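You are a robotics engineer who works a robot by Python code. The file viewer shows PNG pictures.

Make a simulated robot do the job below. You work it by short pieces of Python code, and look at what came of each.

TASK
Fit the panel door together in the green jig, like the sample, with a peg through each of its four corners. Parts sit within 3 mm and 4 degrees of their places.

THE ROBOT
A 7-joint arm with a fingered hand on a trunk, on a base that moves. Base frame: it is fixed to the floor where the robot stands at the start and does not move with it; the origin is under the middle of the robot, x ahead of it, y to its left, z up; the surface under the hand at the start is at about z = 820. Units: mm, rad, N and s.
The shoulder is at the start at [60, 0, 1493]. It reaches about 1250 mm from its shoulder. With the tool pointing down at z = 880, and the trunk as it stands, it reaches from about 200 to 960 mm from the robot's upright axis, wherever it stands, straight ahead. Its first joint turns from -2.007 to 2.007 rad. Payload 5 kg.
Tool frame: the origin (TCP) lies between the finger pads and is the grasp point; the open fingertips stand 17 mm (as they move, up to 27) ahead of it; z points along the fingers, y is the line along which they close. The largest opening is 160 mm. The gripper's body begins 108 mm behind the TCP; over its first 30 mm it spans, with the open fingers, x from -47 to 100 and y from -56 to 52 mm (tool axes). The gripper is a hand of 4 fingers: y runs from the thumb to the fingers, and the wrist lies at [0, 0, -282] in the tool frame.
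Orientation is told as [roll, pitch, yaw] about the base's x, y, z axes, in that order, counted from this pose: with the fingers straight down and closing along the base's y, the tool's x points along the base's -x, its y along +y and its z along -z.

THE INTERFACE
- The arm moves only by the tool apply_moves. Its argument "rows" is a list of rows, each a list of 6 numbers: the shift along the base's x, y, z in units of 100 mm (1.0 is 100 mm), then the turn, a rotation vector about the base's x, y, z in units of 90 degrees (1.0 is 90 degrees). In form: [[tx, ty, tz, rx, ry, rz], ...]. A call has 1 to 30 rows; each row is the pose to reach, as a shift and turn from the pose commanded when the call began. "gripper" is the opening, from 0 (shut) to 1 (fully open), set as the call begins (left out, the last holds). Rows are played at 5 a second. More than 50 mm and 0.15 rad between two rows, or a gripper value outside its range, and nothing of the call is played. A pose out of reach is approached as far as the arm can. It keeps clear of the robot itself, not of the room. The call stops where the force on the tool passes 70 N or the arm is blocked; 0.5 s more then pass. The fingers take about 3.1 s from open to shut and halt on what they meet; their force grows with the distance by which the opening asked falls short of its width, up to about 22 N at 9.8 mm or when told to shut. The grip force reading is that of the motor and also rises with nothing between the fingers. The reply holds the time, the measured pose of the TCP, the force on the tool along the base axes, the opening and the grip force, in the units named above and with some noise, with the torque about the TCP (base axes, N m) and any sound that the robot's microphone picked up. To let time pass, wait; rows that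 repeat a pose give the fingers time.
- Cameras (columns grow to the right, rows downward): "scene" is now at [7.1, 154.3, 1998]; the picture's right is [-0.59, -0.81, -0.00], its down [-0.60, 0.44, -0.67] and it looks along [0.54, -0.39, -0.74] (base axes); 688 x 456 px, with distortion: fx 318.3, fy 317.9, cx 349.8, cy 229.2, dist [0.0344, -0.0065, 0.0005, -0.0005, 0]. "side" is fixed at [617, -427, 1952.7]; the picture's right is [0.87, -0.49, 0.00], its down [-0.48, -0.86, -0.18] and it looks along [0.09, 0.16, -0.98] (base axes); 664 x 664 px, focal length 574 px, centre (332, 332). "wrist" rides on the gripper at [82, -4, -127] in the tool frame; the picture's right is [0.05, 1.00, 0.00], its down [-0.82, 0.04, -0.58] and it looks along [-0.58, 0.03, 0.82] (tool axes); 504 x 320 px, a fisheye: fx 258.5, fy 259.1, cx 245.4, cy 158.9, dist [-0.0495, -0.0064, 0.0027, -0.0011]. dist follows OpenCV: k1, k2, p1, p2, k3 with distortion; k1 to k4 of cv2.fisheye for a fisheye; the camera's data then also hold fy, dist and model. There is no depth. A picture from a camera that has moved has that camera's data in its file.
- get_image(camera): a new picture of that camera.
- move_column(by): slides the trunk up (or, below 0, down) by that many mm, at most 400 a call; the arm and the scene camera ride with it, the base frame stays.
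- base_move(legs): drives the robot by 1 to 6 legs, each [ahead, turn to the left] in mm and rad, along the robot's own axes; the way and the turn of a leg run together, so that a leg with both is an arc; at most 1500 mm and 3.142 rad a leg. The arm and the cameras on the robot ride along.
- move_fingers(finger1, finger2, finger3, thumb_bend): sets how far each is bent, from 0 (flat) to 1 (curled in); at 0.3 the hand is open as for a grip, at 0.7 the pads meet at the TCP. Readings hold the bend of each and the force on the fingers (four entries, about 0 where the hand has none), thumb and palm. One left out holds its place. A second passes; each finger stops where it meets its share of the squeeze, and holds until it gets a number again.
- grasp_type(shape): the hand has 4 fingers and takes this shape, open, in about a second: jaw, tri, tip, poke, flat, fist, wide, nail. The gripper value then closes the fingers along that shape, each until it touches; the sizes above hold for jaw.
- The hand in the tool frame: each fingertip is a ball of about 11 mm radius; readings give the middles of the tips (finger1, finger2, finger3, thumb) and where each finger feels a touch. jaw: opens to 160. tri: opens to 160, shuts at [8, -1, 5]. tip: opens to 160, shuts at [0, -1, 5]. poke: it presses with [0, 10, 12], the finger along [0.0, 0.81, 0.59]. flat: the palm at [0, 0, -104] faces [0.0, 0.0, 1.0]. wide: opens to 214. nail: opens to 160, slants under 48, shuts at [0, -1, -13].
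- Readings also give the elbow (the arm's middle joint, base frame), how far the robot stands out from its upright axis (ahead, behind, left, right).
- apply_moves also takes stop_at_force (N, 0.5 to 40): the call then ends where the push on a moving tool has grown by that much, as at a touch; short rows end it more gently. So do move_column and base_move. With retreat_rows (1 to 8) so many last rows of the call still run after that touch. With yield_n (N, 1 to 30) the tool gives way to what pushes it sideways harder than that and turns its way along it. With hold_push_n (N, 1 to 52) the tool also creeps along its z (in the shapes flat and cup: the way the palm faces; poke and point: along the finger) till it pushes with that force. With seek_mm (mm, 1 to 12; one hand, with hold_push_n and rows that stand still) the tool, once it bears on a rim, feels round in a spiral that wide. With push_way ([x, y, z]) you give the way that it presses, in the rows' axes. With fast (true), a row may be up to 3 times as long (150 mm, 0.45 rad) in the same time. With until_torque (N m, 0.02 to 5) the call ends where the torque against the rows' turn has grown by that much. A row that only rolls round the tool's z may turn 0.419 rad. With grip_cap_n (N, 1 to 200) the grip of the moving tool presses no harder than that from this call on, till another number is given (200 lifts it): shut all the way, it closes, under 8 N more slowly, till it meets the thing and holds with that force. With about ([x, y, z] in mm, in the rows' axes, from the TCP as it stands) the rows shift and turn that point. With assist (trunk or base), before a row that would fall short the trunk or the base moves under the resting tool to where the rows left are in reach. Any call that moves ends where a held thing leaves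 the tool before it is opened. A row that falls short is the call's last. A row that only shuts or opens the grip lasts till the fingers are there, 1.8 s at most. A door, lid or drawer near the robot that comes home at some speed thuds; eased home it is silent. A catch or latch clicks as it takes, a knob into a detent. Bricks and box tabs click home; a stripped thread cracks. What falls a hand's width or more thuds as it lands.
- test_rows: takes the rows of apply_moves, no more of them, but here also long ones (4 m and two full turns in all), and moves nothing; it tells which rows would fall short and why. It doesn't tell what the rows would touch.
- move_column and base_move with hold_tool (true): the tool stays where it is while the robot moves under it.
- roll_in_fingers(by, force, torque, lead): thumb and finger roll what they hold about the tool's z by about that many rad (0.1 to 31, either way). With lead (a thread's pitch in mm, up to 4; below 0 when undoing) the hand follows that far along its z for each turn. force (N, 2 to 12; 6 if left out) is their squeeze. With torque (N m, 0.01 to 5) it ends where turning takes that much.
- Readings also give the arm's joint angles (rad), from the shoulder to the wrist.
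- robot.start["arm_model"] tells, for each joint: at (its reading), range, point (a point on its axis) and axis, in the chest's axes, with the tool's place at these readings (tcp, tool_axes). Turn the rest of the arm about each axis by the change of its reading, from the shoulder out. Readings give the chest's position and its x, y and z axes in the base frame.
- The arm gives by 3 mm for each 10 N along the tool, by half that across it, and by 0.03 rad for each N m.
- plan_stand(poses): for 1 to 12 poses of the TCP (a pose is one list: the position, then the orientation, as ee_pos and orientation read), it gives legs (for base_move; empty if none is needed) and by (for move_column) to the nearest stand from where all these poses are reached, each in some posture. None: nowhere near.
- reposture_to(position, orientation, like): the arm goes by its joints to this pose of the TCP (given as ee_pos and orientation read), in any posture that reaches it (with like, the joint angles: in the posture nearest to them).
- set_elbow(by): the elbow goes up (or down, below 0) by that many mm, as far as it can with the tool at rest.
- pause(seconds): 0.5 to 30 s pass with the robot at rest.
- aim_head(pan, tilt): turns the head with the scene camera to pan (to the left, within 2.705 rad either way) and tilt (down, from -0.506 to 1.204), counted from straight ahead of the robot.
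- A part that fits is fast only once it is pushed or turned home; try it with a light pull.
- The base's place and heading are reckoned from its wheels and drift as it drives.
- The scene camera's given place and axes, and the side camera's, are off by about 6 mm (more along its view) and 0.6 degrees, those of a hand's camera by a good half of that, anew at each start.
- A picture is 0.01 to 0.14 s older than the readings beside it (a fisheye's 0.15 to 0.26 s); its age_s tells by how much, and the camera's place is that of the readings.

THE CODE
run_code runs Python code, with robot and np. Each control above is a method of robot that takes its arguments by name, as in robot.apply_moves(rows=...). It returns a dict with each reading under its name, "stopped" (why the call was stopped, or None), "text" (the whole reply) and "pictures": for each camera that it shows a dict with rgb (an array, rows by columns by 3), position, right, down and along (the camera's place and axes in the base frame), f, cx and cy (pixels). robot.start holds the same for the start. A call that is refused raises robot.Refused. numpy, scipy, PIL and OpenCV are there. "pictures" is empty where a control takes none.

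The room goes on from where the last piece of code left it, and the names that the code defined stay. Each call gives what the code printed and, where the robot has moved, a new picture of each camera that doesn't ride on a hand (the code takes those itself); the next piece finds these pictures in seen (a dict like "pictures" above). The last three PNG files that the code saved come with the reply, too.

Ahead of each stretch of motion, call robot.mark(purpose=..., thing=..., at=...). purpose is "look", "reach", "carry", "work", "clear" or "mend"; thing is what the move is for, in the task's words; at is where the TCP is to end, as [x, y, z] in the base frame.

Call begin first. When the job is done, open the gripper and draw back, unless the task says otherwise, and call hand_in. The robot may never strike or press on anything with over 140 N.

Request:
begin()

```text
The code runs in /workdir/runs/start0.
time: 0.0
ee_pos: [420.4, -614.6, 1093.6]
orientation: [0.001, 0.0, 0.001]
ft_force: [0.7, 1.2, -0.8]
torque: [-0.02, 0.0, -0.03]
width: 160.1
grasp_force: 0.0
shape: jaw
bend: [0.3, 0.3, 0.3, 0.3]
finger forces: [0.0, 0.0, 0.0, 0.0, 0.0, 0.1]
fingertips: [[30.1, 89.8, 6.6], [0.4, 90.3, 7.1], [-30.1, 89.3, 6.6], [0.4, -92.2, 4.6]]
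joint angles: [1.161, 0.963, 0.169, 1.632, -0.26, 0.567, -2.414]
elbow: [241.9, -395.8, 1736.3]
trunk travel left (down, up): [-848.0, 142.0]
robot x, y, heading: [0.5, -5.0, -0.001]
stands out: [488.0, 310.0, 350.0, 723.0]
chest position: [0.9, -0.3, 1491.8]
chest axes: [[1.0, 0.0, 0.0], [0.0, 1.0, 0.0002], [0.0, -0.0002, 1.0]]
head pan, tilt: [-0.627, 0.838]
at 0 s; pictures: scene, side
```

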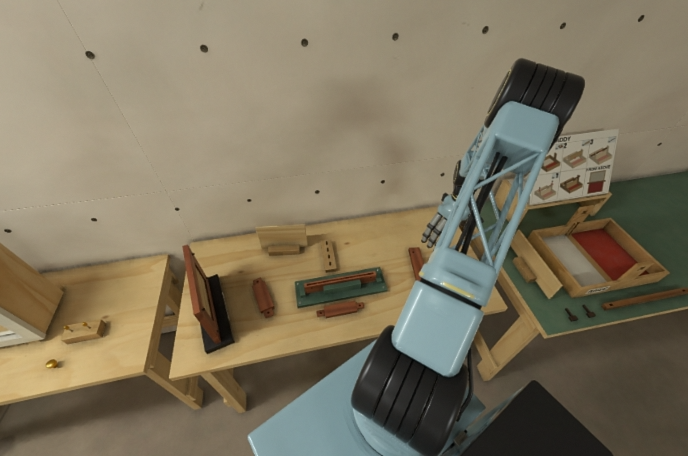

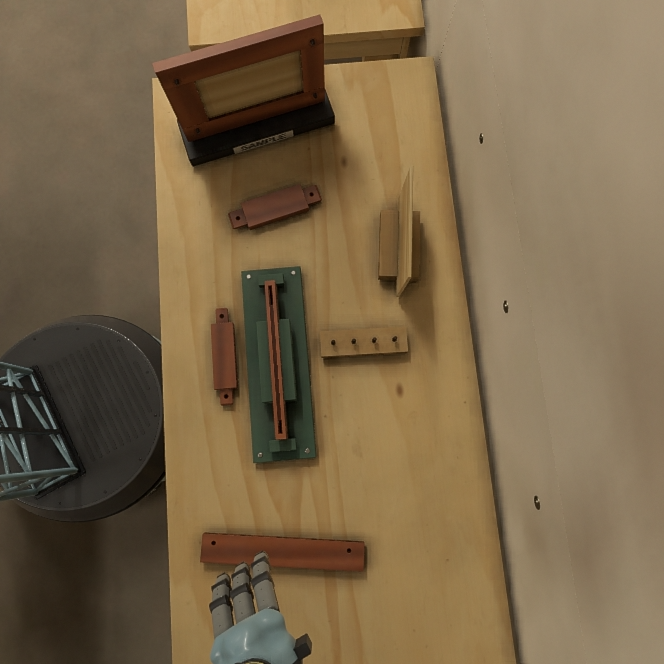

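```python
import numpy as np, cv2
from PIL import Image
print(robot.start.keys())
for k,p in robot.start['pictures'].items():
    print(k,{a:(b if a!='rgb' else b.shape) for a,b in p.items()})
print(robot.start['arm_model'])
def crop(img,box,s,name):
    x0,y0,x1,y1=box
    c=cv2.resize(img[y0:y1,x0:x1],None,fx=s,fy=s,interpolation=cv2.INTER_CUBIC)
    Image.fromarray(c).save(name)
P0=robot.start['pictures']
crop(P0['side']['rgb'],(180,160,440,480),4,'a.png')
crop(P0['scene']['rgb'],(160,200,450,370),5,'b.png')
w=robot.get_image(camera='wrist')
print(w.keys())
print({a:(b if a!='rgb' else b.shape) for a,b in w['pictures']['wrist'].items()})
crop(w['pictures']['wrist']['rgb'],(0,0,504,320),2,'c.png')
```

```text
dict_keys(['stopped', 'text', 'time', 'ee_pos', 'orientation', 'ft_force', 'torque', 'width', 'grasp_force', 'shape', 'bend', 'finger forces', 'fingertips', 'joint angles', 'elbow', 'trunk travel left (down, up)', 'robot x, y, heading', 'stands out', 'chest position', 'chest axes', 'head pan, tilt', 'pictures', 'arm_model'])
scene {'position': array([   7.1,  154.3, 1998. ]), 'right': array([-5.861e-01, -8.102e-01, -1.000e-04]), 'down': array([-0.6024,  0.4359, -0.6686]), 'along': array([ 0.5418, -0.3918, -0.7436]), 'f': 318.3, 'cx': 349.8, 'cy': 229.2, 'fy': 317.9, 'dist': array([ 0.0344, -0.0065,  0.0005, -0.0005,  0.    ]), 'model': 'radial', 'age_s': 0.022, 'rgb': (456, 688, 3)}
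wrist {'position': array([ 337.8, -619.1, 1221.3]), 'right': array([-5.160e-02,  9.987e-01,  1.000e-04]), 'down': array([0.8154, 0.0421, 0.5773]), 'along': array([ 0.5765,  0.0299, -0.8165]), 'f': 258.5, 'cx': 245.4, 'cy': 158.9, 'fy': 259.1, 'dist': array([-0.0495, -0.0064,  0.0027, -0.0011]), 'model': 'fisheye', 'age_s': 0.185, 'rgb': (320, 504, 3)}
side {'position': array([ 617. , -427. , 1952.7]), 'right': array([ 0.8727, -0.4882,  0.    ]), 'down': array([-0.4798, -0.8578, -0.1845]), 'along': array([ 0.0901,  0.161 , -0.9828]), 'f': 574.5, 'cx': 332.0, 'cy': 332.0, 'age_s': 0.032, 'rgb': (664, 664, 3)}
{'at': [1.16047, 0.96429, 0.1686, 1.63118, -0.2597, 0.5681, -2.41431], 'range': [[-1.95477, 1.95477], [-0.31416, 2.70526], [-2.56563, 2.56563], [0.03491, 2.56563], [-2.86234, 2.86234], [-2.00713, 2.00713], [-3.00197, 3.00197]], 'point': [[59.9, 0.3, -99.9], [59.9, 0.3, 0.1], [109.0, -112.5, 85.5], [239.9, -395.1, 249.7], [307.7, -488.1, 147.9], [419.8, -614.1, -116.2], [419.8, -614.1, -186.2]], 'axis': [[0.0, -0.0002, -1.0], [0.917, 0.3989, 0.0], [0.3277, -0.7533, 0.5702], [0.8658, 0.481, 0.1378], [0.3576, -0.4022, -0.8428], [0.7469, 0.6649, -0.0004], [-0.0001, -0.0005, -1.0]], 'slides': [False, False, False, False, False, False, False], 'tcp': [419.7, -614.2, -397.9], 'tool_axes': [[-1.0, -0.0001, 0.0001], [-0.0001, 1.0, -0.0005], [-0.0001, -0.0005, -1.0]]}
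dict_keys(['stopped', 'text', 'taken', 'pictures'])
{'position': array([ 337.8, -619.1, 1221.3]), 'right': array([-5.160e-02,  9.987e-01,  1.000e-04]), 'down': array([0.8154, 0.0421, 0.5773]), 'along': array([ 0.5765,  0.0299, -0.8165]), 'f': 258.5, 'cx': 245.4, 'cy': 158.9, 'fy': 259.1, 'dist': array([-0.0495, -0.0064,  0.0027, -0.0011]), 'model': 'fisheye', 'age_s': 0.185, 'rgb': (320, 504, 3)}
at 0 s; pictures: a.png, b.png, c.png
```

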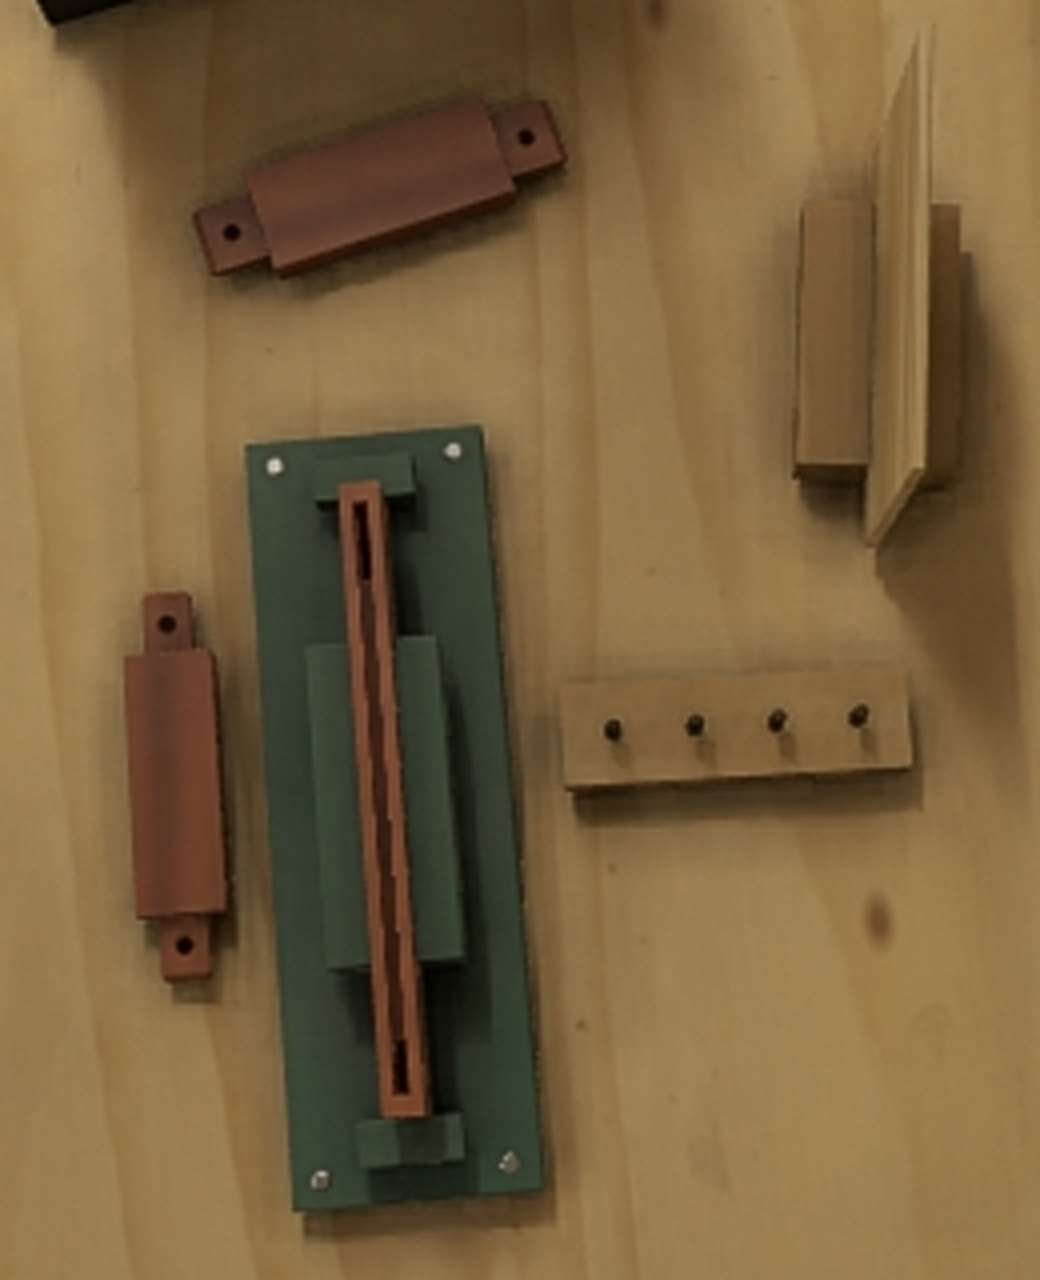

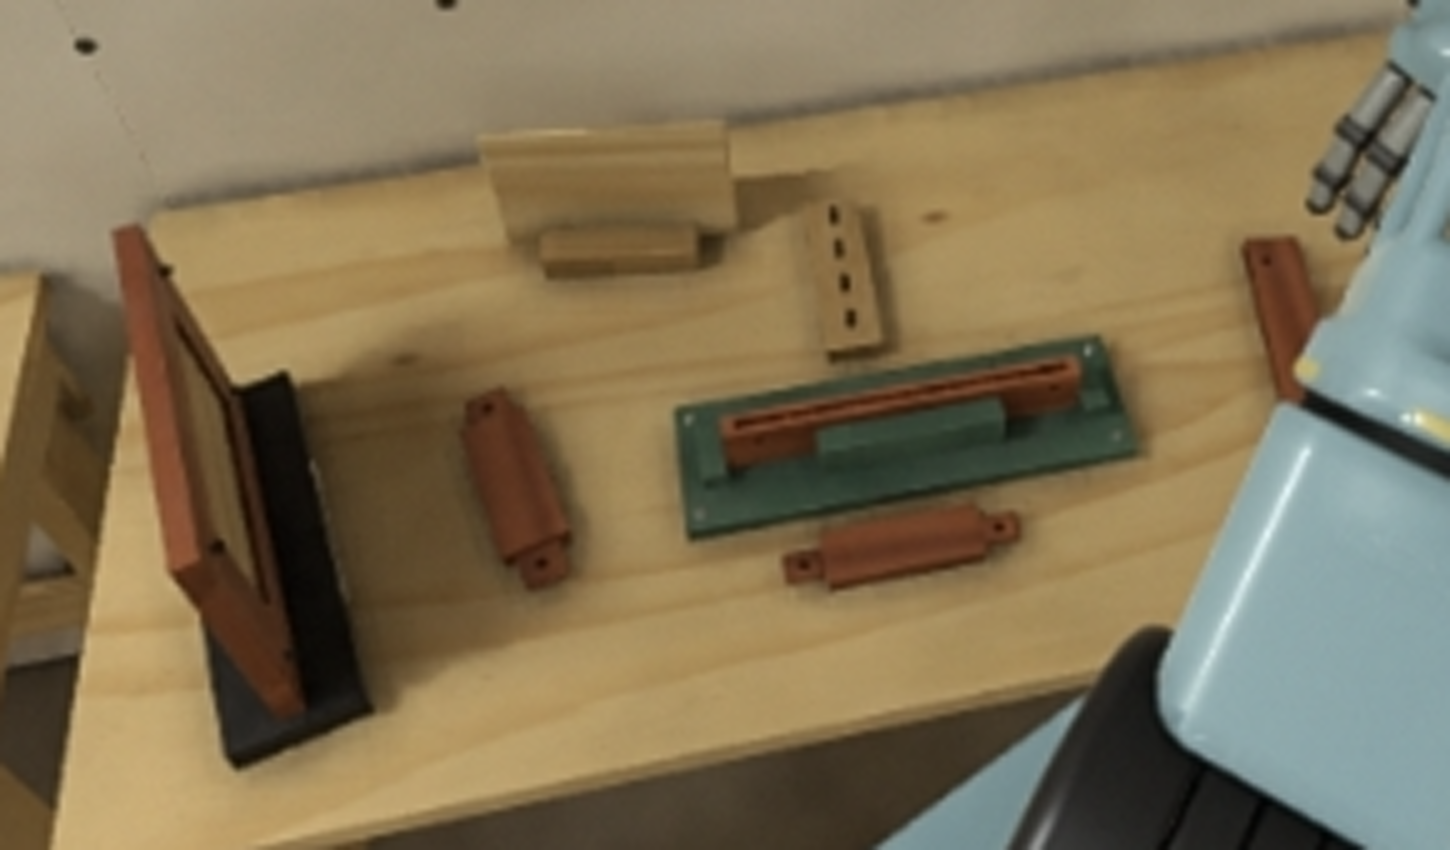

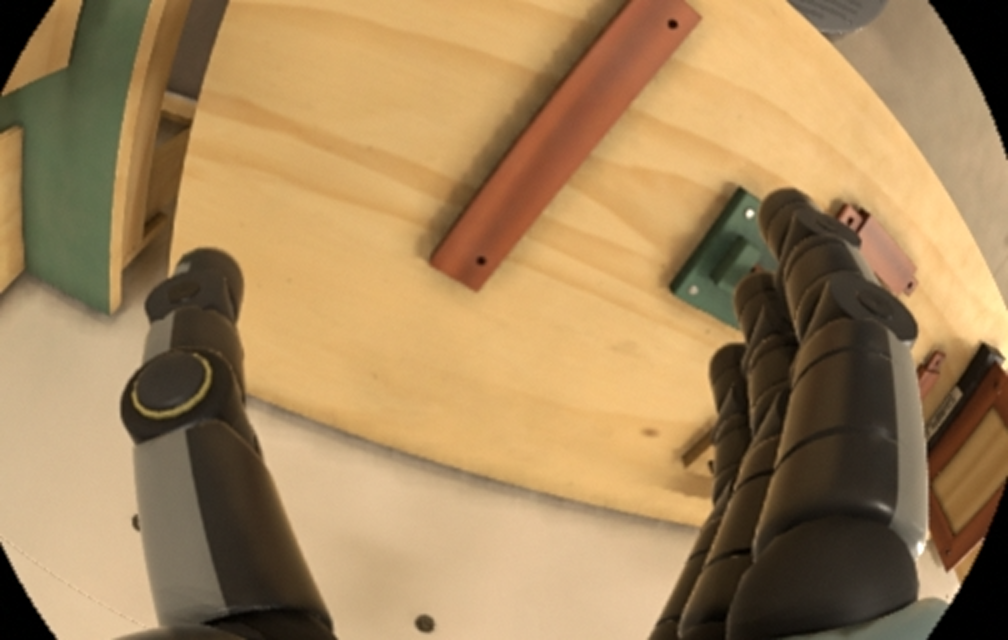

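```python
def grab(cam,n=8):
    ims=[];p=None
    for i in range(n):
        p=robot.get_image(camera=cam)['pictures'][cam]
        ims.append(p['rgb'].astype(np.float32))
    p=dict(p); p['rgb']=np.clip(np.mean(ims,0)+.5,0,255).astype(np.uint8); p['f32']=np.mean(ims,0)
    return p
def ray(p,u,v):
    f=p['f'];fy=p.get('fy',f)
    K=np.array([[f,0,p['cx']],[0,fy,p['cy']],[0,0,1.]])
    pt=np.array([[[u,v]]],float)
    if p.get('model')=='fisheye':
        xd=(u-p['cx'])/f; yd=(v-p['cy'])/fy; td=np.hypot(xd,yd); k=p['dist']; t=td
        for i in range(30):
            t-= (t*(1+k[0]*t**2+k[1]*t**4+k[2]*t**6+k[3]*t**8)-td)/(1+3*k[0]*t**2+5*k[1]*t**4+7*k[2]*t**6+9*k[3]*t**8)
        s=np.sin(t)/max(td,1e-9)
        d=np.array([xd*s,yd*s,np.cos(t)])
    elif p.get('dist') is not None:
        x,y=cv2.undistortPoints(pt,K,np.array(p['dist'],float))[0,0]; d=np.array([x,y,1.])
    else:
        d=np.array([(u-p['cx'])/f,(v-p['cy'])/fy,1.])
    w=d[0]*np.array(p['right'])+d[1]*np.array(p['down'])+d[2]*np.array(p['along'])
    return np.array(p['position'],float),w/np.linalg.norm(w)
def proj(p,X):
    X=np.atleast_2d(np.array(X,float))-p['position']
    x=X@p['right'];y=X@p['down'];z=X@p['along']
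    f=p['f'];fy=p.get('fy',f)
    if p.get('model')=='fisheye':
        r=np.hypot(x,y);t=np.arctan2(r,z);k=p['dist']
        td=t*(1+k[0]*t**2+k[1]*t**4+k[2]*t**6+k[3]*t**8);s=td/np.maximum(r,1e-9)
        a,b=x*s,y*s
    else:
        a,b=x/z,y/z
        if p.get('dist') is not None:
            k1,k2,p1,p2,k3=p['dist'];r2=a*a+b*b;q=1+k1*r2+k2*r2**2+k3*r2**3
            a,b=a*q+2*p1*a*b+p2*(r2+2*a*a),b*q+p1*(r2+2*b*b)+2*p2*a*b
    return np.stack([a*f+p['cx'],b*fy+p['cy']],1)
def onz(p,u,v,z):
    o,d=ray(p,u,v);return o+d*(z-o[2])/d[2]
def tri(obs):
    A=np.zeros((3,3));b=np.zeros(3);R=[]
    for p,u,v in obs:
        o,d=ray(p,u,v);M=np.eye(3)-np.outer(d,d);A+=M;b+=M@o;R.append((o,M))
    X=np.linalg.solve(A,b)
    return X,[round(float(np.linalg.norm(M@(X-o))),1) for o,M in R]
def zoom(p,box,s,name,gain=1.0,gamma=1.0,step=10,pts=None,lines=None):
    x0,y0,x1,y1=box
    img=p['f32'] if 'f32' in p else p['rgb'].astype(np.float32)
    c=cv2.resize(img[y0:y1,x0:x1],None,fx=s,fy=s,interpolation=cv2.INTER_CUBIC)
    c=np.clip(255*(np.clip(c*gain,0,255)/255)**gamma,0,255).astype(np.uint8).copy()
    T=lambda u,v:(int(round((u-x0+.5)*s-.5)),int(round((v-y0+.5)*s-.5)))
    for u in range((x0//step+1)*step,x1,step):
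        X=T(u,0)[0];cv2.line(c,(X,0),(X,8),(0,255,255),1);cv2.putText(c,str(u),(X-12,20),0,.4,(0,255,255),1)
    for v in range((y0//step+1)*step,y1,step):
        Y=T(0,v)[1];cv2.line(c,(0,Y),(8,Y),(0,255,255),1);cv2.putText(c,str(v),(10,Y+4),0,.4,(0,255,255),1)
    if pts is not None:
        for u,v in pts: cv2.circle(c,T(u,v),2,(0,255,0),-1)
    if lines is not None:
        for L in lines:
            cv2.polylines(c,[np.array([T(u,v) for u,v in L],np.int32)],False,(0,255,255),1,cv2.LINE_AA)
    Image.fromarray(c).save(name)
S0=grab('side',12);C0=grab('scene',12);W0=grab('wrist',8)
zoom(S0,(140,0,360,240),5,'a.png',gain=1.5,gamma=.8)
zoom(S0,(190,510,380,590),7,'b.png',gain=1.5,gamma=.8)
zoom(C0,(235,260,400,330),9,'c.png',gain=1.3,gamma=.8)
```

```text
at 0 s; pictures: a.png, b.png, c.png
```

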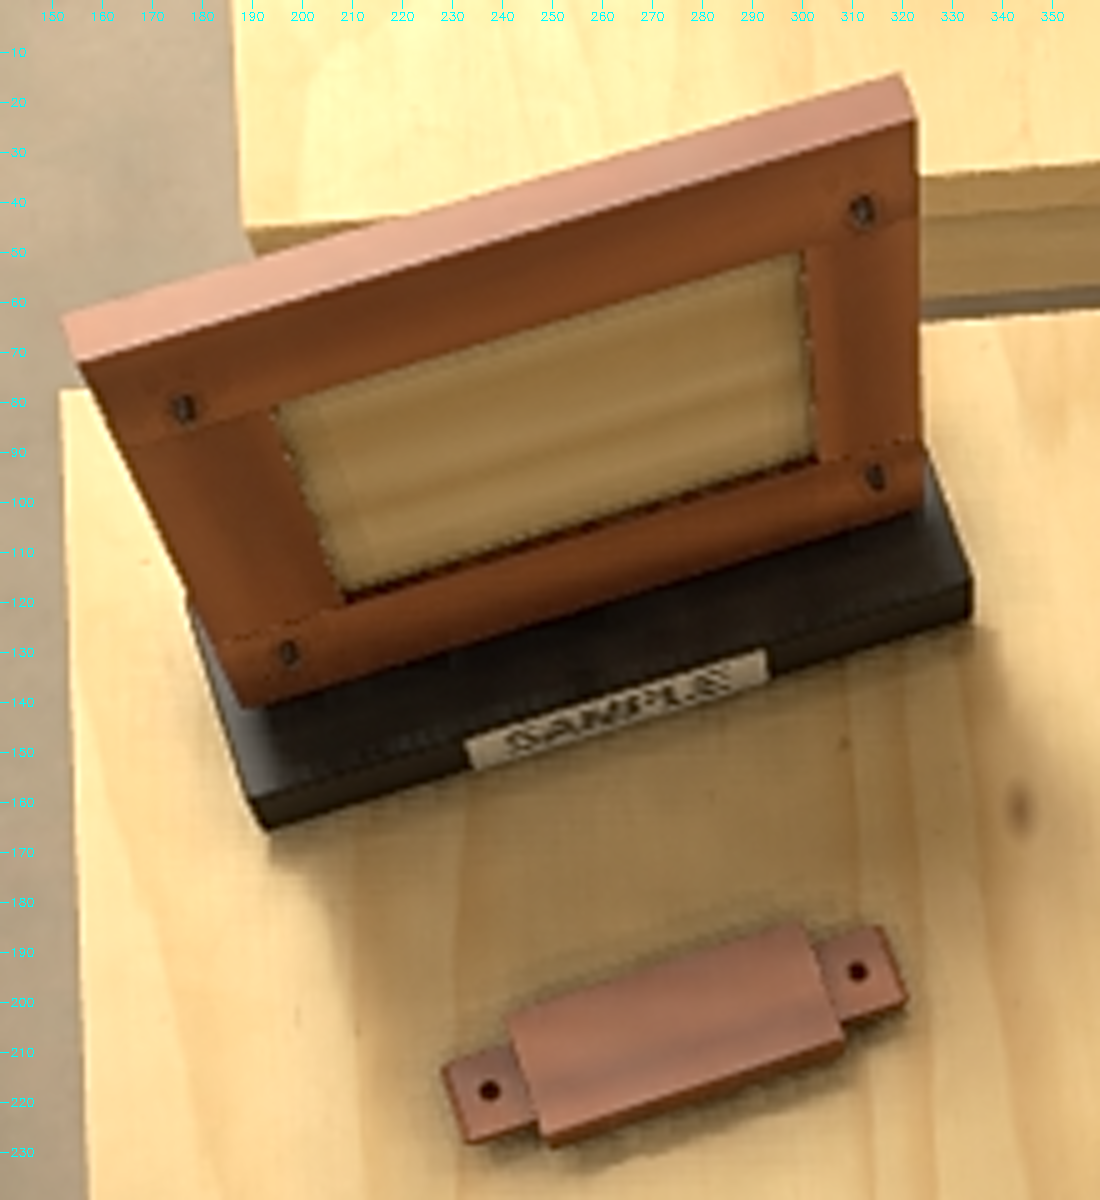

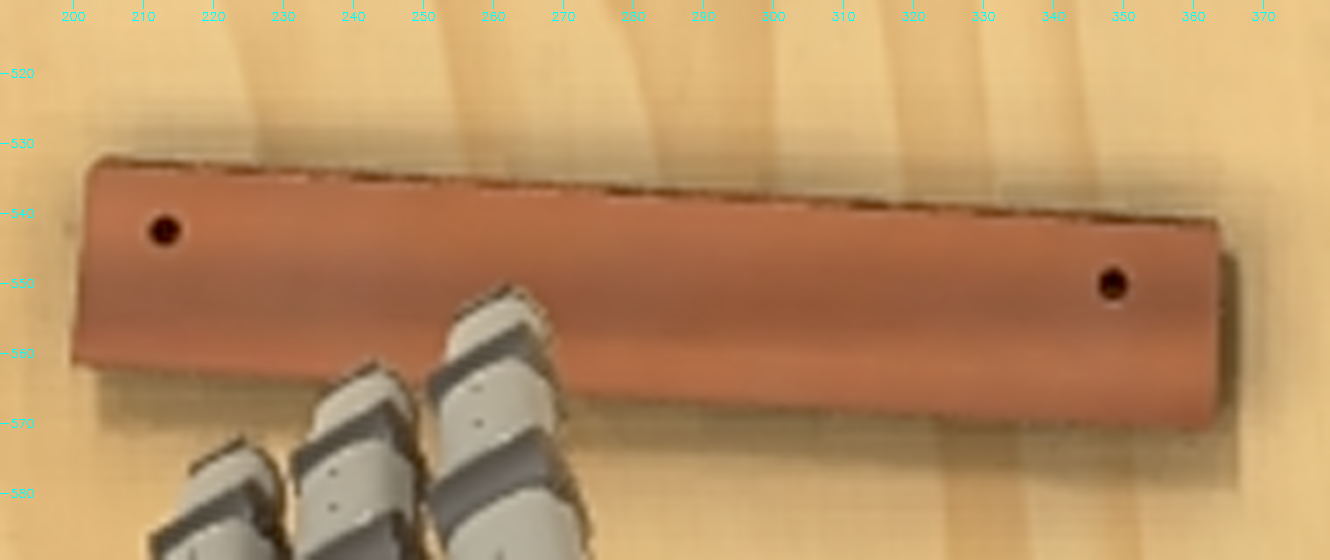

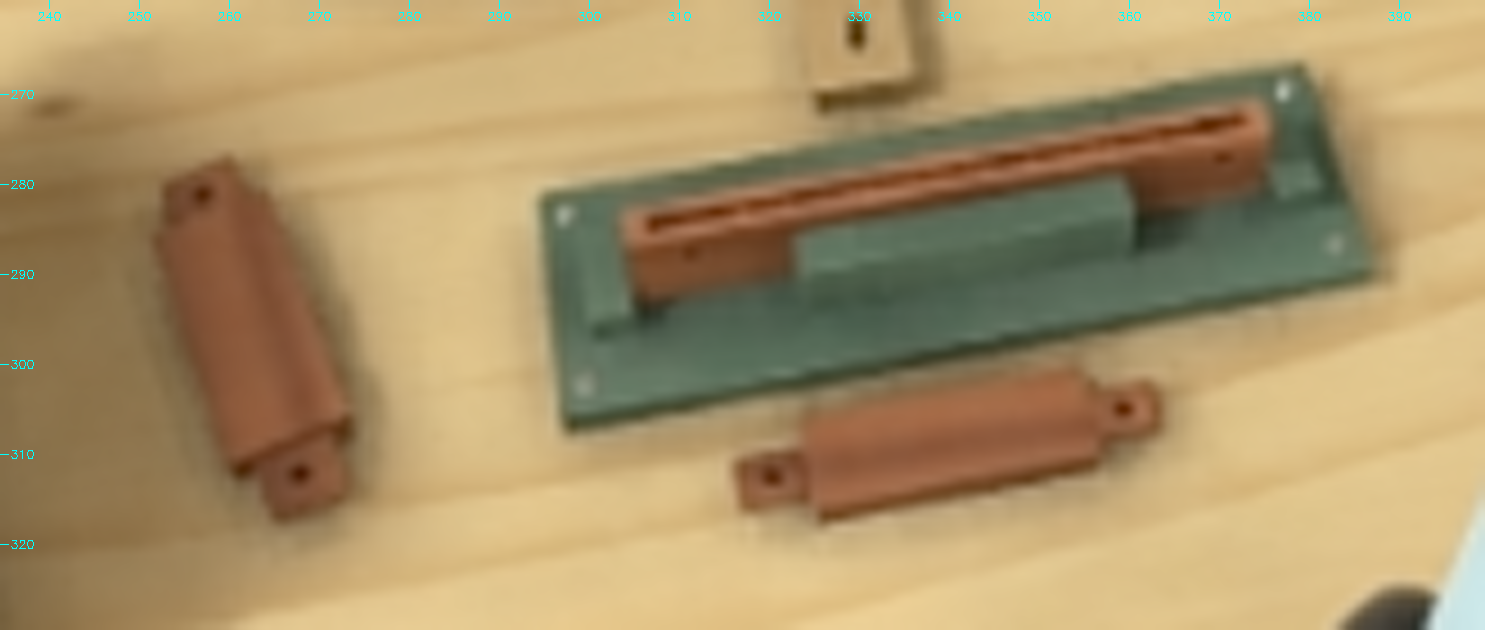

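```python
zoom(S0,(200,255,330,475),6,'a.png',gain=1.6,gamma=.8)
zoom(S0,(310,155,440,370),6,'b.png',gain=1.4,gamma=.8)
zoom(W0,(330,70,504,290),6,'c.png',gain=1.0,gamma=.8)
```

```text
at 0 s; pictures: a.png, b.png, c.png
```

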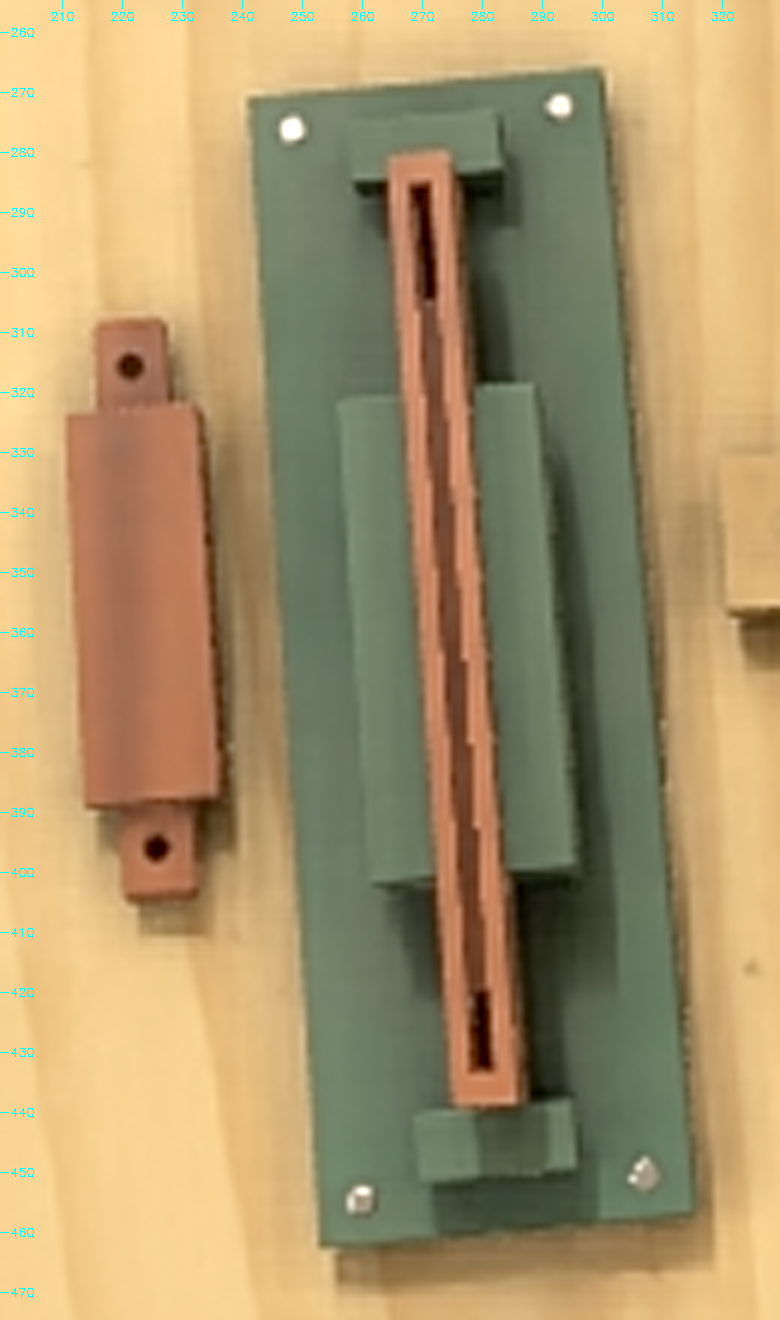

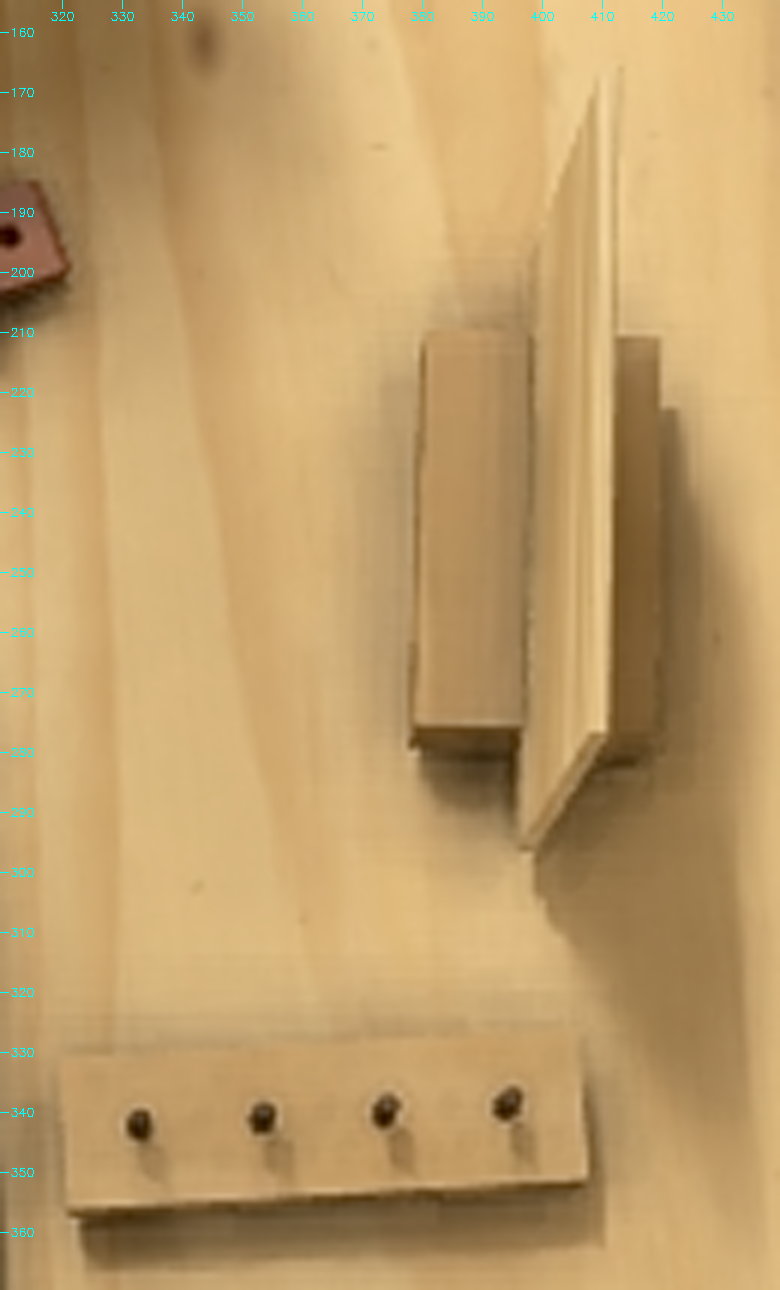

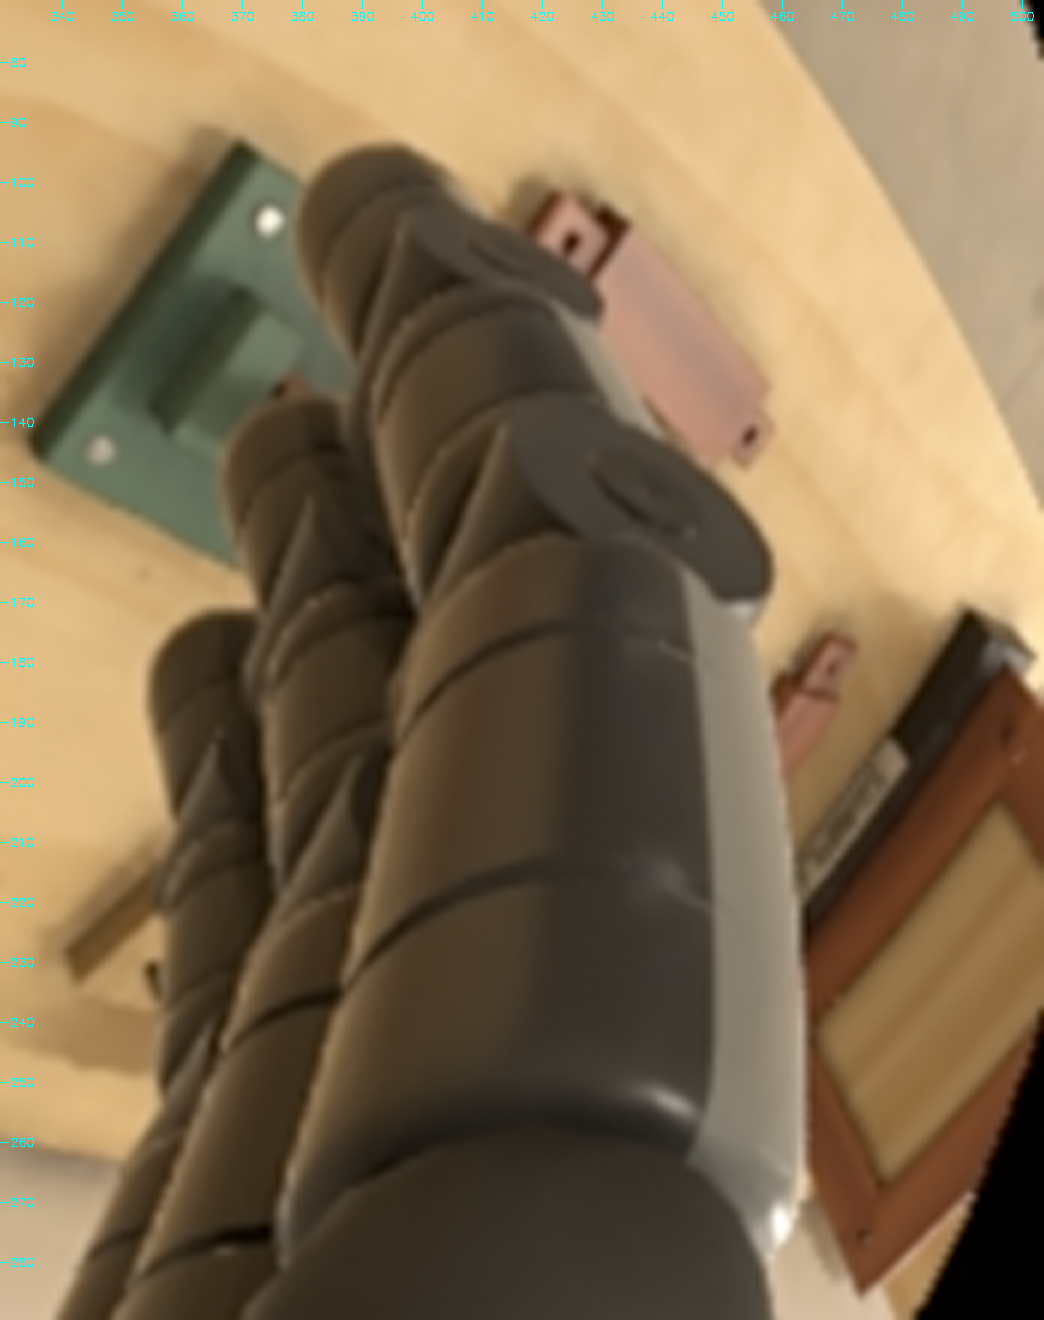

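```python
np.set_printoptions(precision=1,suppress=True,linewidth=160)
def blob(p,u,v,r=3,dark=True):
    g=p['f32'].mean(2) if 'f32' in p else p['rgb'].astype(float).mean(2)
    for it in range(3):
        x0,y0=int(round(u)),int(round(v))
        yy,xx=np.mgrid[y0-r-1:y0+r+2,x0-r-1:x0+r+2]
        sub=g[yy,xx]; d=np.hypot(xx-u,yy-v)
        bg=np.median(sub[(d>r-.6)&(d<r+.8)])
        w=(bg-sub) if dark else (sub-bg)
        w=np.clip(w-0.2*w[d<r].max(),0,None)*(d<r)
        u,v=(w*xx).sum()/w.sum(),(w*yy).sum()/w.sum()
    return round(float(u),2),round(float(v),2)
F={
's1':dict(S=(248.2,276.2),C=(299.5,302.2),dark=False),
's2':dict(S=(293,272.2),C=(297.3,283.3),dark=False),
's3':dict(S=(259.8,454.5),C=(382.8,286.5),W=(374.5,106.2),dark=False),
's4':dict(S=(307,450),C=(377.2,269.5),W=(346.5,144.5),dark=False),
'A1':dict(S=(221.3,315.7),C=(320.2,312.4),W=(454.5,142.3),dark=True),
'A2':dict(S=(225.7,396),C=(359.4,305),W=(425,110),dark=True),
'B1':dict(S=(237.5,217.7),C=(267.8,312),dark=True),
'B2':dict(S=(311,194),C=(256.9,281.2),dark=True),
'T1':dict(S=(213,542.4),W=(336,12),dark=True),
'T2':dict(S=(348.5,550),W=(240.5,130.3),C=(413.2,251.8),dark=True)}
cams=dict(S=S0,C=C0,W=W0)
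X={}
for k,d in F.items():
    obs=[]
    for c in 'SCW':
        if c in d:
            d[c]=blob(cams[c],*d[c],r=4 if c=='S' else (2 if c=='C' else 4 if k[0]!='A' else 2),dark=d['dark']); obs.append((cams[c],*d[c]))
    X[k],e=tri(obs); print(k,{c:d[c] for c in 'SCW' if c in d},X[k],e)
    if len(obs)==3:
        print('    SC',tri(obs[:2])[0],'SW',tri([obs[0],obs[2]])[0],'CW',tri(obs[1:])[0])
for a,b in [('s1','s2'),('s1','s3'),('s2','s4'),('s3','s4'),('A1','A2'),('B1','B2'),('T1','T2')]:
    v=X[b]-X[a];print(a,b,np.linalg.norm(v),np.degrees(np.arctan2(v[1],v[0])))
zoom(C0,(245,215,345,325),10,'a.png',gain=1.3,gamma=.8)
zoom(W0,(200,0,360,160),6,'b.png',gain=1.0,gamma=1)
```

```text
s1 {'S': (248.16, 276.03), 'C': (299.44, 302.47)} [633.4 -60.4 852.8] [8.3, 8.3]
s2 {'S': (292.84, 272.08), 'C': (297.21, 283.4)} [714.8 -96.9 854.5] [8.6, 8.6]
s3 {'S': (259.27, 453.81), 'C': (382.79, 286.77), 'W': (374.49, 106.33)} [ 490.6 -380.1  841.1] [6.8, 14.5, 8.4]
    SC [ 492.3 -376.4  857.3] SW [ 483.7 -382.4  836.9] CW [ 496.1 -378.2  834.9]
s4 {'S': (306.38, 449.87), 'C': (377.14, 269.58), 'W': (346.51, 144.63)} [ 572.8 -416.4  840.2] [8.0, 14.0, 6.9]
    SC [ 572.7 -412.6  856.2] SW [ 565.6 -419.7  839.3] CW [ 581.  -414.4  831.7]
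A1 {'S': (221.33, 315.63), 'C': (320.31, 312.32), 'W': (454.43, 142.27)} [ 547.3 -104.9  836.2] [4.7, 14.2, 10.1]
    SC [ 549.8 -105.6  850.3] SW [ 541.1 -104.7  829.6] CW [ 550.4 -102.2  834.1]
A2 {'S': (225.65, 395.83), 'C': (359.32, 304.93), 'W': (424.71, 110.06)} [ 483.  -250.6  836.1] [5.5, 14.3, 9.4]
    SC [ 485.7 -249.2  850.5] SW [ 476.3 -251.7  830.6] CW [ 486.7 -248.2  832.7]
B1 {'S': (237.48, 217.67), 'C': (267.79, 312.21)} [671.3  60.2 849. ] [7.9, 7.9]
B2 {'S': (311.06, 193.82), 'C': (256.91, 281.24)} [827.7  33.7 847.5] [8.6, 8.6]
T1 {'S': (213.06, 542.51), 'W': (335.88, 11.64)} [ 333.7 -482.8  834.2] [0.4, 0.4]
T2 {'S': (348.52, 550.11), 'C': (412.83, 251.56), 'W': (240.07, 130.0)} [ 554.  -613.1  842. ] [8.0, 14.6, 7.3]
    SC [ 554.  -605.1  859.2] SW [ 546.6 -616.3  842.3] CW [ 568.  -617.8  822. ]
s1 s2 89.25718377071752 -24.106922408465532
s1 s3 350.29068760421626 -114.07272504649029
s2 s4 349.9595364545812 -113.97025539567915
s3 s4 89.8710012924549 -23.832254715336877
A1 A2 159.29134145566903 -113.81922355206407
B1 B2 158.64217477745572 -9.632845403067119
T1 T2 256.0579325658684 -30.592158224798947
at 0 s; pictures: a.png, b.png
```

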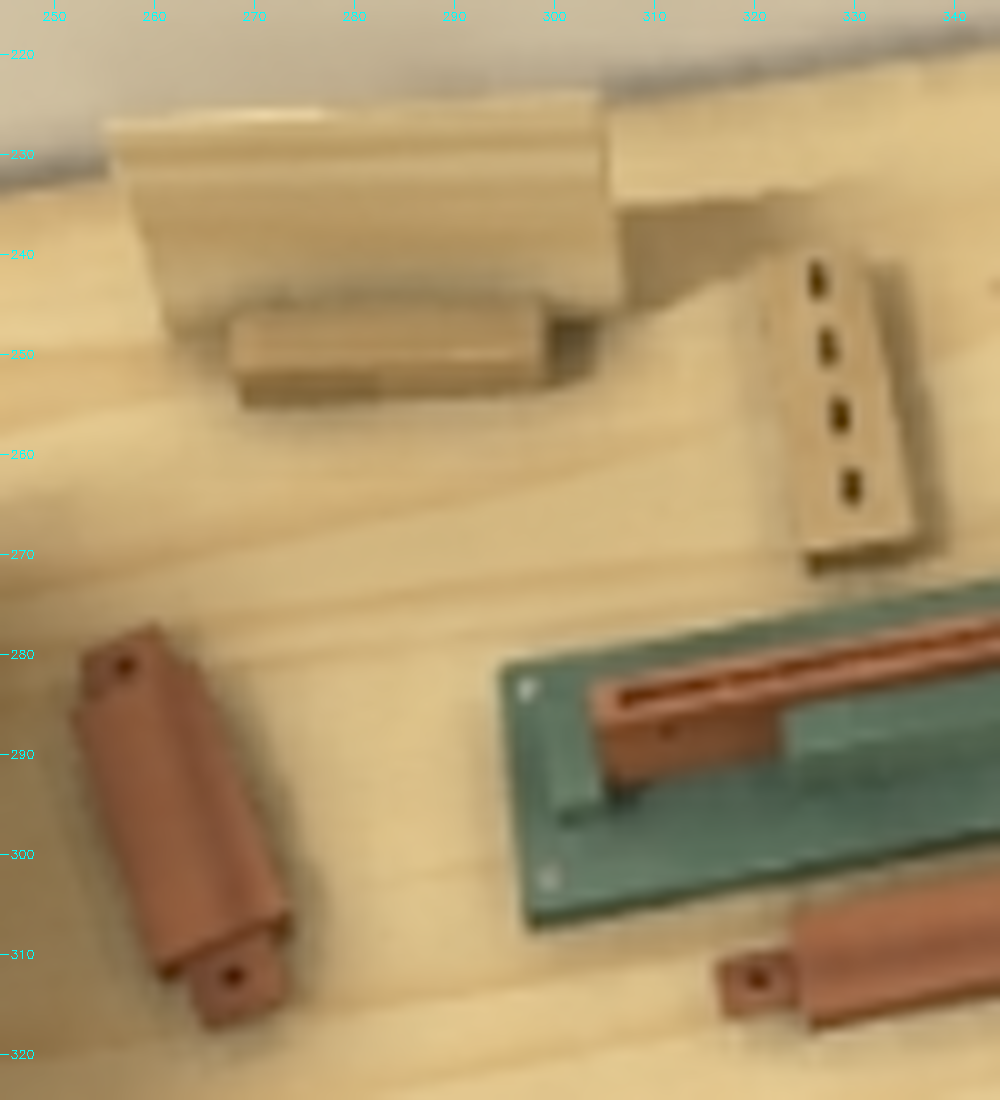

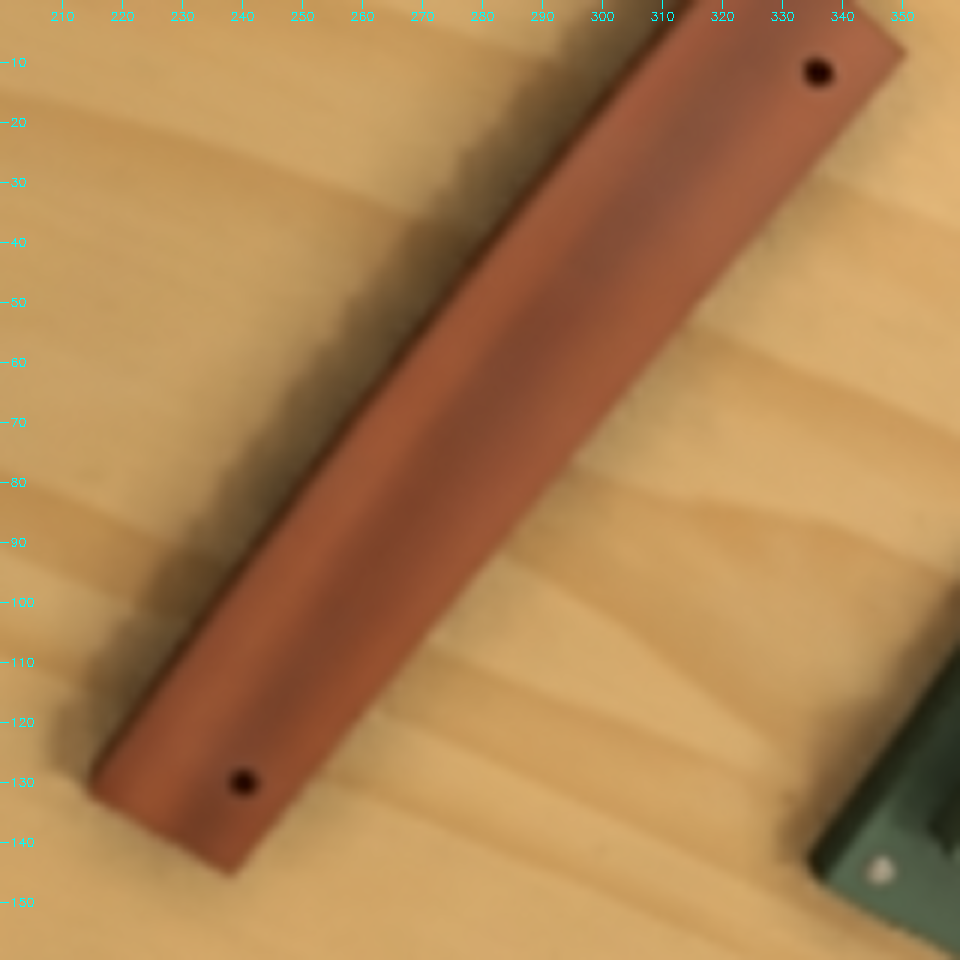

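```python
from scipy.spatial.transform import Rotation as Rot, Slerp
from scipy.optimize import least_squares
R0=np.diag([-1.,1,-1]); Z=np.array([0,0,1.])
def o2R(o): return Rot.from_euler('xyz',o).as_matrix()@R0
def R2o(R): return Rot.from_matrix(R@R0.T).as_euler('xyz')
def rv(v): return Rot.from_rotvec(v).as_matrix()
def Rdown(yawdeg): return o2R([0,0,np.radians(yawdeg)])
def Raxes(x,z):
    z=np.array(z,float);z/=np.linalg.norm(z);x=np.array(x,float);x=x-z*(x@z);x/=np.linalg.norm(x)
    return np.stack([x,np.cross(z,x),z],1)
CMD=[np.array(robot.start['ee_pos'],float),o2R([0,0,0])]
def rowof(p,R,base=None):
    b=base or CMD
    return list((np.array(p)-b[0])/100)+list(Rot.from_matrix(R@b[1].T).as_rotvec()/(np.pi/2))
def test(poses):
    r=robot.test_rows(rows=[[float(x) for x in rowof(p,R)] for p,R in poses]); print(r['text']); return r
AM=robot.start['arm_model']
def fk(q,chest=np.array(robot.start['chest position'])):
    R=np.eye(3);t=np.zeros(3);pts=[]
    for i in range(7):
        a=np.array(AM['axis'][i]);p=np.array(AM['point'][i]);Ri=rv(a*(q[i]-AM['at'][i]))
        pts.append(R@p+t+chest)
        t=R@(p-Ri@p)+t;R=R@Ri
    return R@np.array(AM['tcp'])+t+chest,R@np.array(AM['tool_axes']).T,pts
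RNG=np.array(AM['range'])
def ik(p,R,q0,dz=0,w=2.):
    ch=np.array(robot.start['chest position'])+[0,0,dz]
    def f(q):
        a,b,_=fk(q,ch);return np.r_[a-p,300*Rot.from_matrix(b@R.T).as_rotvec(),w*(q-q0)]
    s=least_squares(f,np.clip(q0,RNG[:,0]+1e-3,RNG[:,1]-1e-3),bounds=(RNG[:,0],RNG[:,1]))
    return s.x,np.linalg.norm(s.fun[:6])
th=np.radians(-24.0);n=np.array([np.cos(th),np.sin(th),0]);u=np.array([-np.sin(th),np.cos(th),0])
J=np.array([597,-241,0.])
RH=Raxes(Z,n)
pB=np.array([745,50,838.]);pA=np.array([510,-178,838.])
print('B');test([(pB+[0,0,200],Rdown(-9.6)),(pB,Rdown(-9.6)),(pB+[0,0,200],Rdown(-9.6)),(J+u*125+[0,0,1050],rv(u*-.5)@Rdown(-100)),(J+u*125+[0,0,1020],rv(u*-1.0)@Rdown(-170)),(J+u*125+[0,0,1000],RH),(J+u*125+[0,0,950],RH)])
print('A');test([(pA+[0,0,200],Rdown(66)),(pA,Rdown(66))])
print('A2');test([(pA+[0,0,250],Rdown(-100)),(pA+[0,0,250],Rdown(-200)),(pA+[0,0,200],Rdown(66)),(pA,Rdown(66))])
print(robot.plan_stand(poses=[list(map(float,np.r_[p,R2o(R)])) for p,R in [(pB,Rdown(-9.6)),(pA,Rdown(66)),(J+u*125+[0,0,950],RH),(J-u*125+[0,0,950],RH),(J-u*125+[0,0,1030],RH)]])['text'])
q0=np.array(AM['at'])
for nm,p,R,qq in [('B',pB,Rdown(-9.6),[0,1,0,1.6,0,.6,-1.2]),('A',pA,Rdown(66),[.3,1,0,1.6,0,.6,-2.9]),('A',pA,Rdown(66),[.3,1,0,1.6,0,.6,2.9]),('BH',J+u*125+[0,0,950],RH,[.3,1,0,1.6,0,-1.5,1.6]),('AH',J-u*125+[0,0,950],RH,[.3,1,0,1.6,0,-1.5,1.6])]:
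    q,e=ik(p,R,np.array(qq,float));print(nm,np.round(q,2).tolist(),round(e,2),fk(q)[2][3])
```

```text
B
every row is in reach
fingertips at the last pose, as now bent (base frame): [[617.0, -212.0, 981.0], [617.0, -212.0, 951.0], [617.0, -212.0, 921.0], [688.0, -44.0, 951.0]]
A
every row is in reach
fingertips at the last pose, as now bent (base frame): [[415.0, -169.0, 832.0], [427.0, -141.0, 832.0], [439.0, -114.0, 832.0], [593.0, -215.0, 835.0]]
A2
would fall short: row 2, 3 (row 2: joint 7 at its end (1 is at the shoulder); short by 0.0 mm and 0.454 rad; another posture of the arm reaches the last pose; with assist the robot looks for a place from which the rows are in reach)
fingertips at the last pose, as now bent (base frame): [[415.0, -169.0, 832.0], [427.0, -141.0, 832.0], [439.0, -114.0, 832.0], [593.0, -215.0, 835.0]]
solution.py:74: UserWarning: Gimbal lock detected. Setting third angle to zero since it is not possible to uniquely determine all angles.
legs: []
by: 0.0
B [-0.06, 1.38, 0.02, 1.43, -0.07, 0.32, -1.28] 0.01 [ 558.4   29.3 1542.7]
A [0.37, 1.3, -0.01, 1.95, -0.1, -0.11, -2.99] 0.02 [ 520.9 -176.6 1582.4]
A [0.4, 1.3, 0.02, 1.95, 0.17, -0.12, 3.0] 0.02 [ 515.6 -189.9 1582.3]
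BH [0.1, 1.7, 0.04, 1.89, 0.35, -2.01, 1.68] 0.03 [ 547.8  -47.3 1383.8]
AH [0.74, 1.7, -0.05, 1.88, -0.34, -2.01, 1.47] 0.04 [ 421.8 -330.3 1384.1]
at 0 s; pictures: scene, side
```

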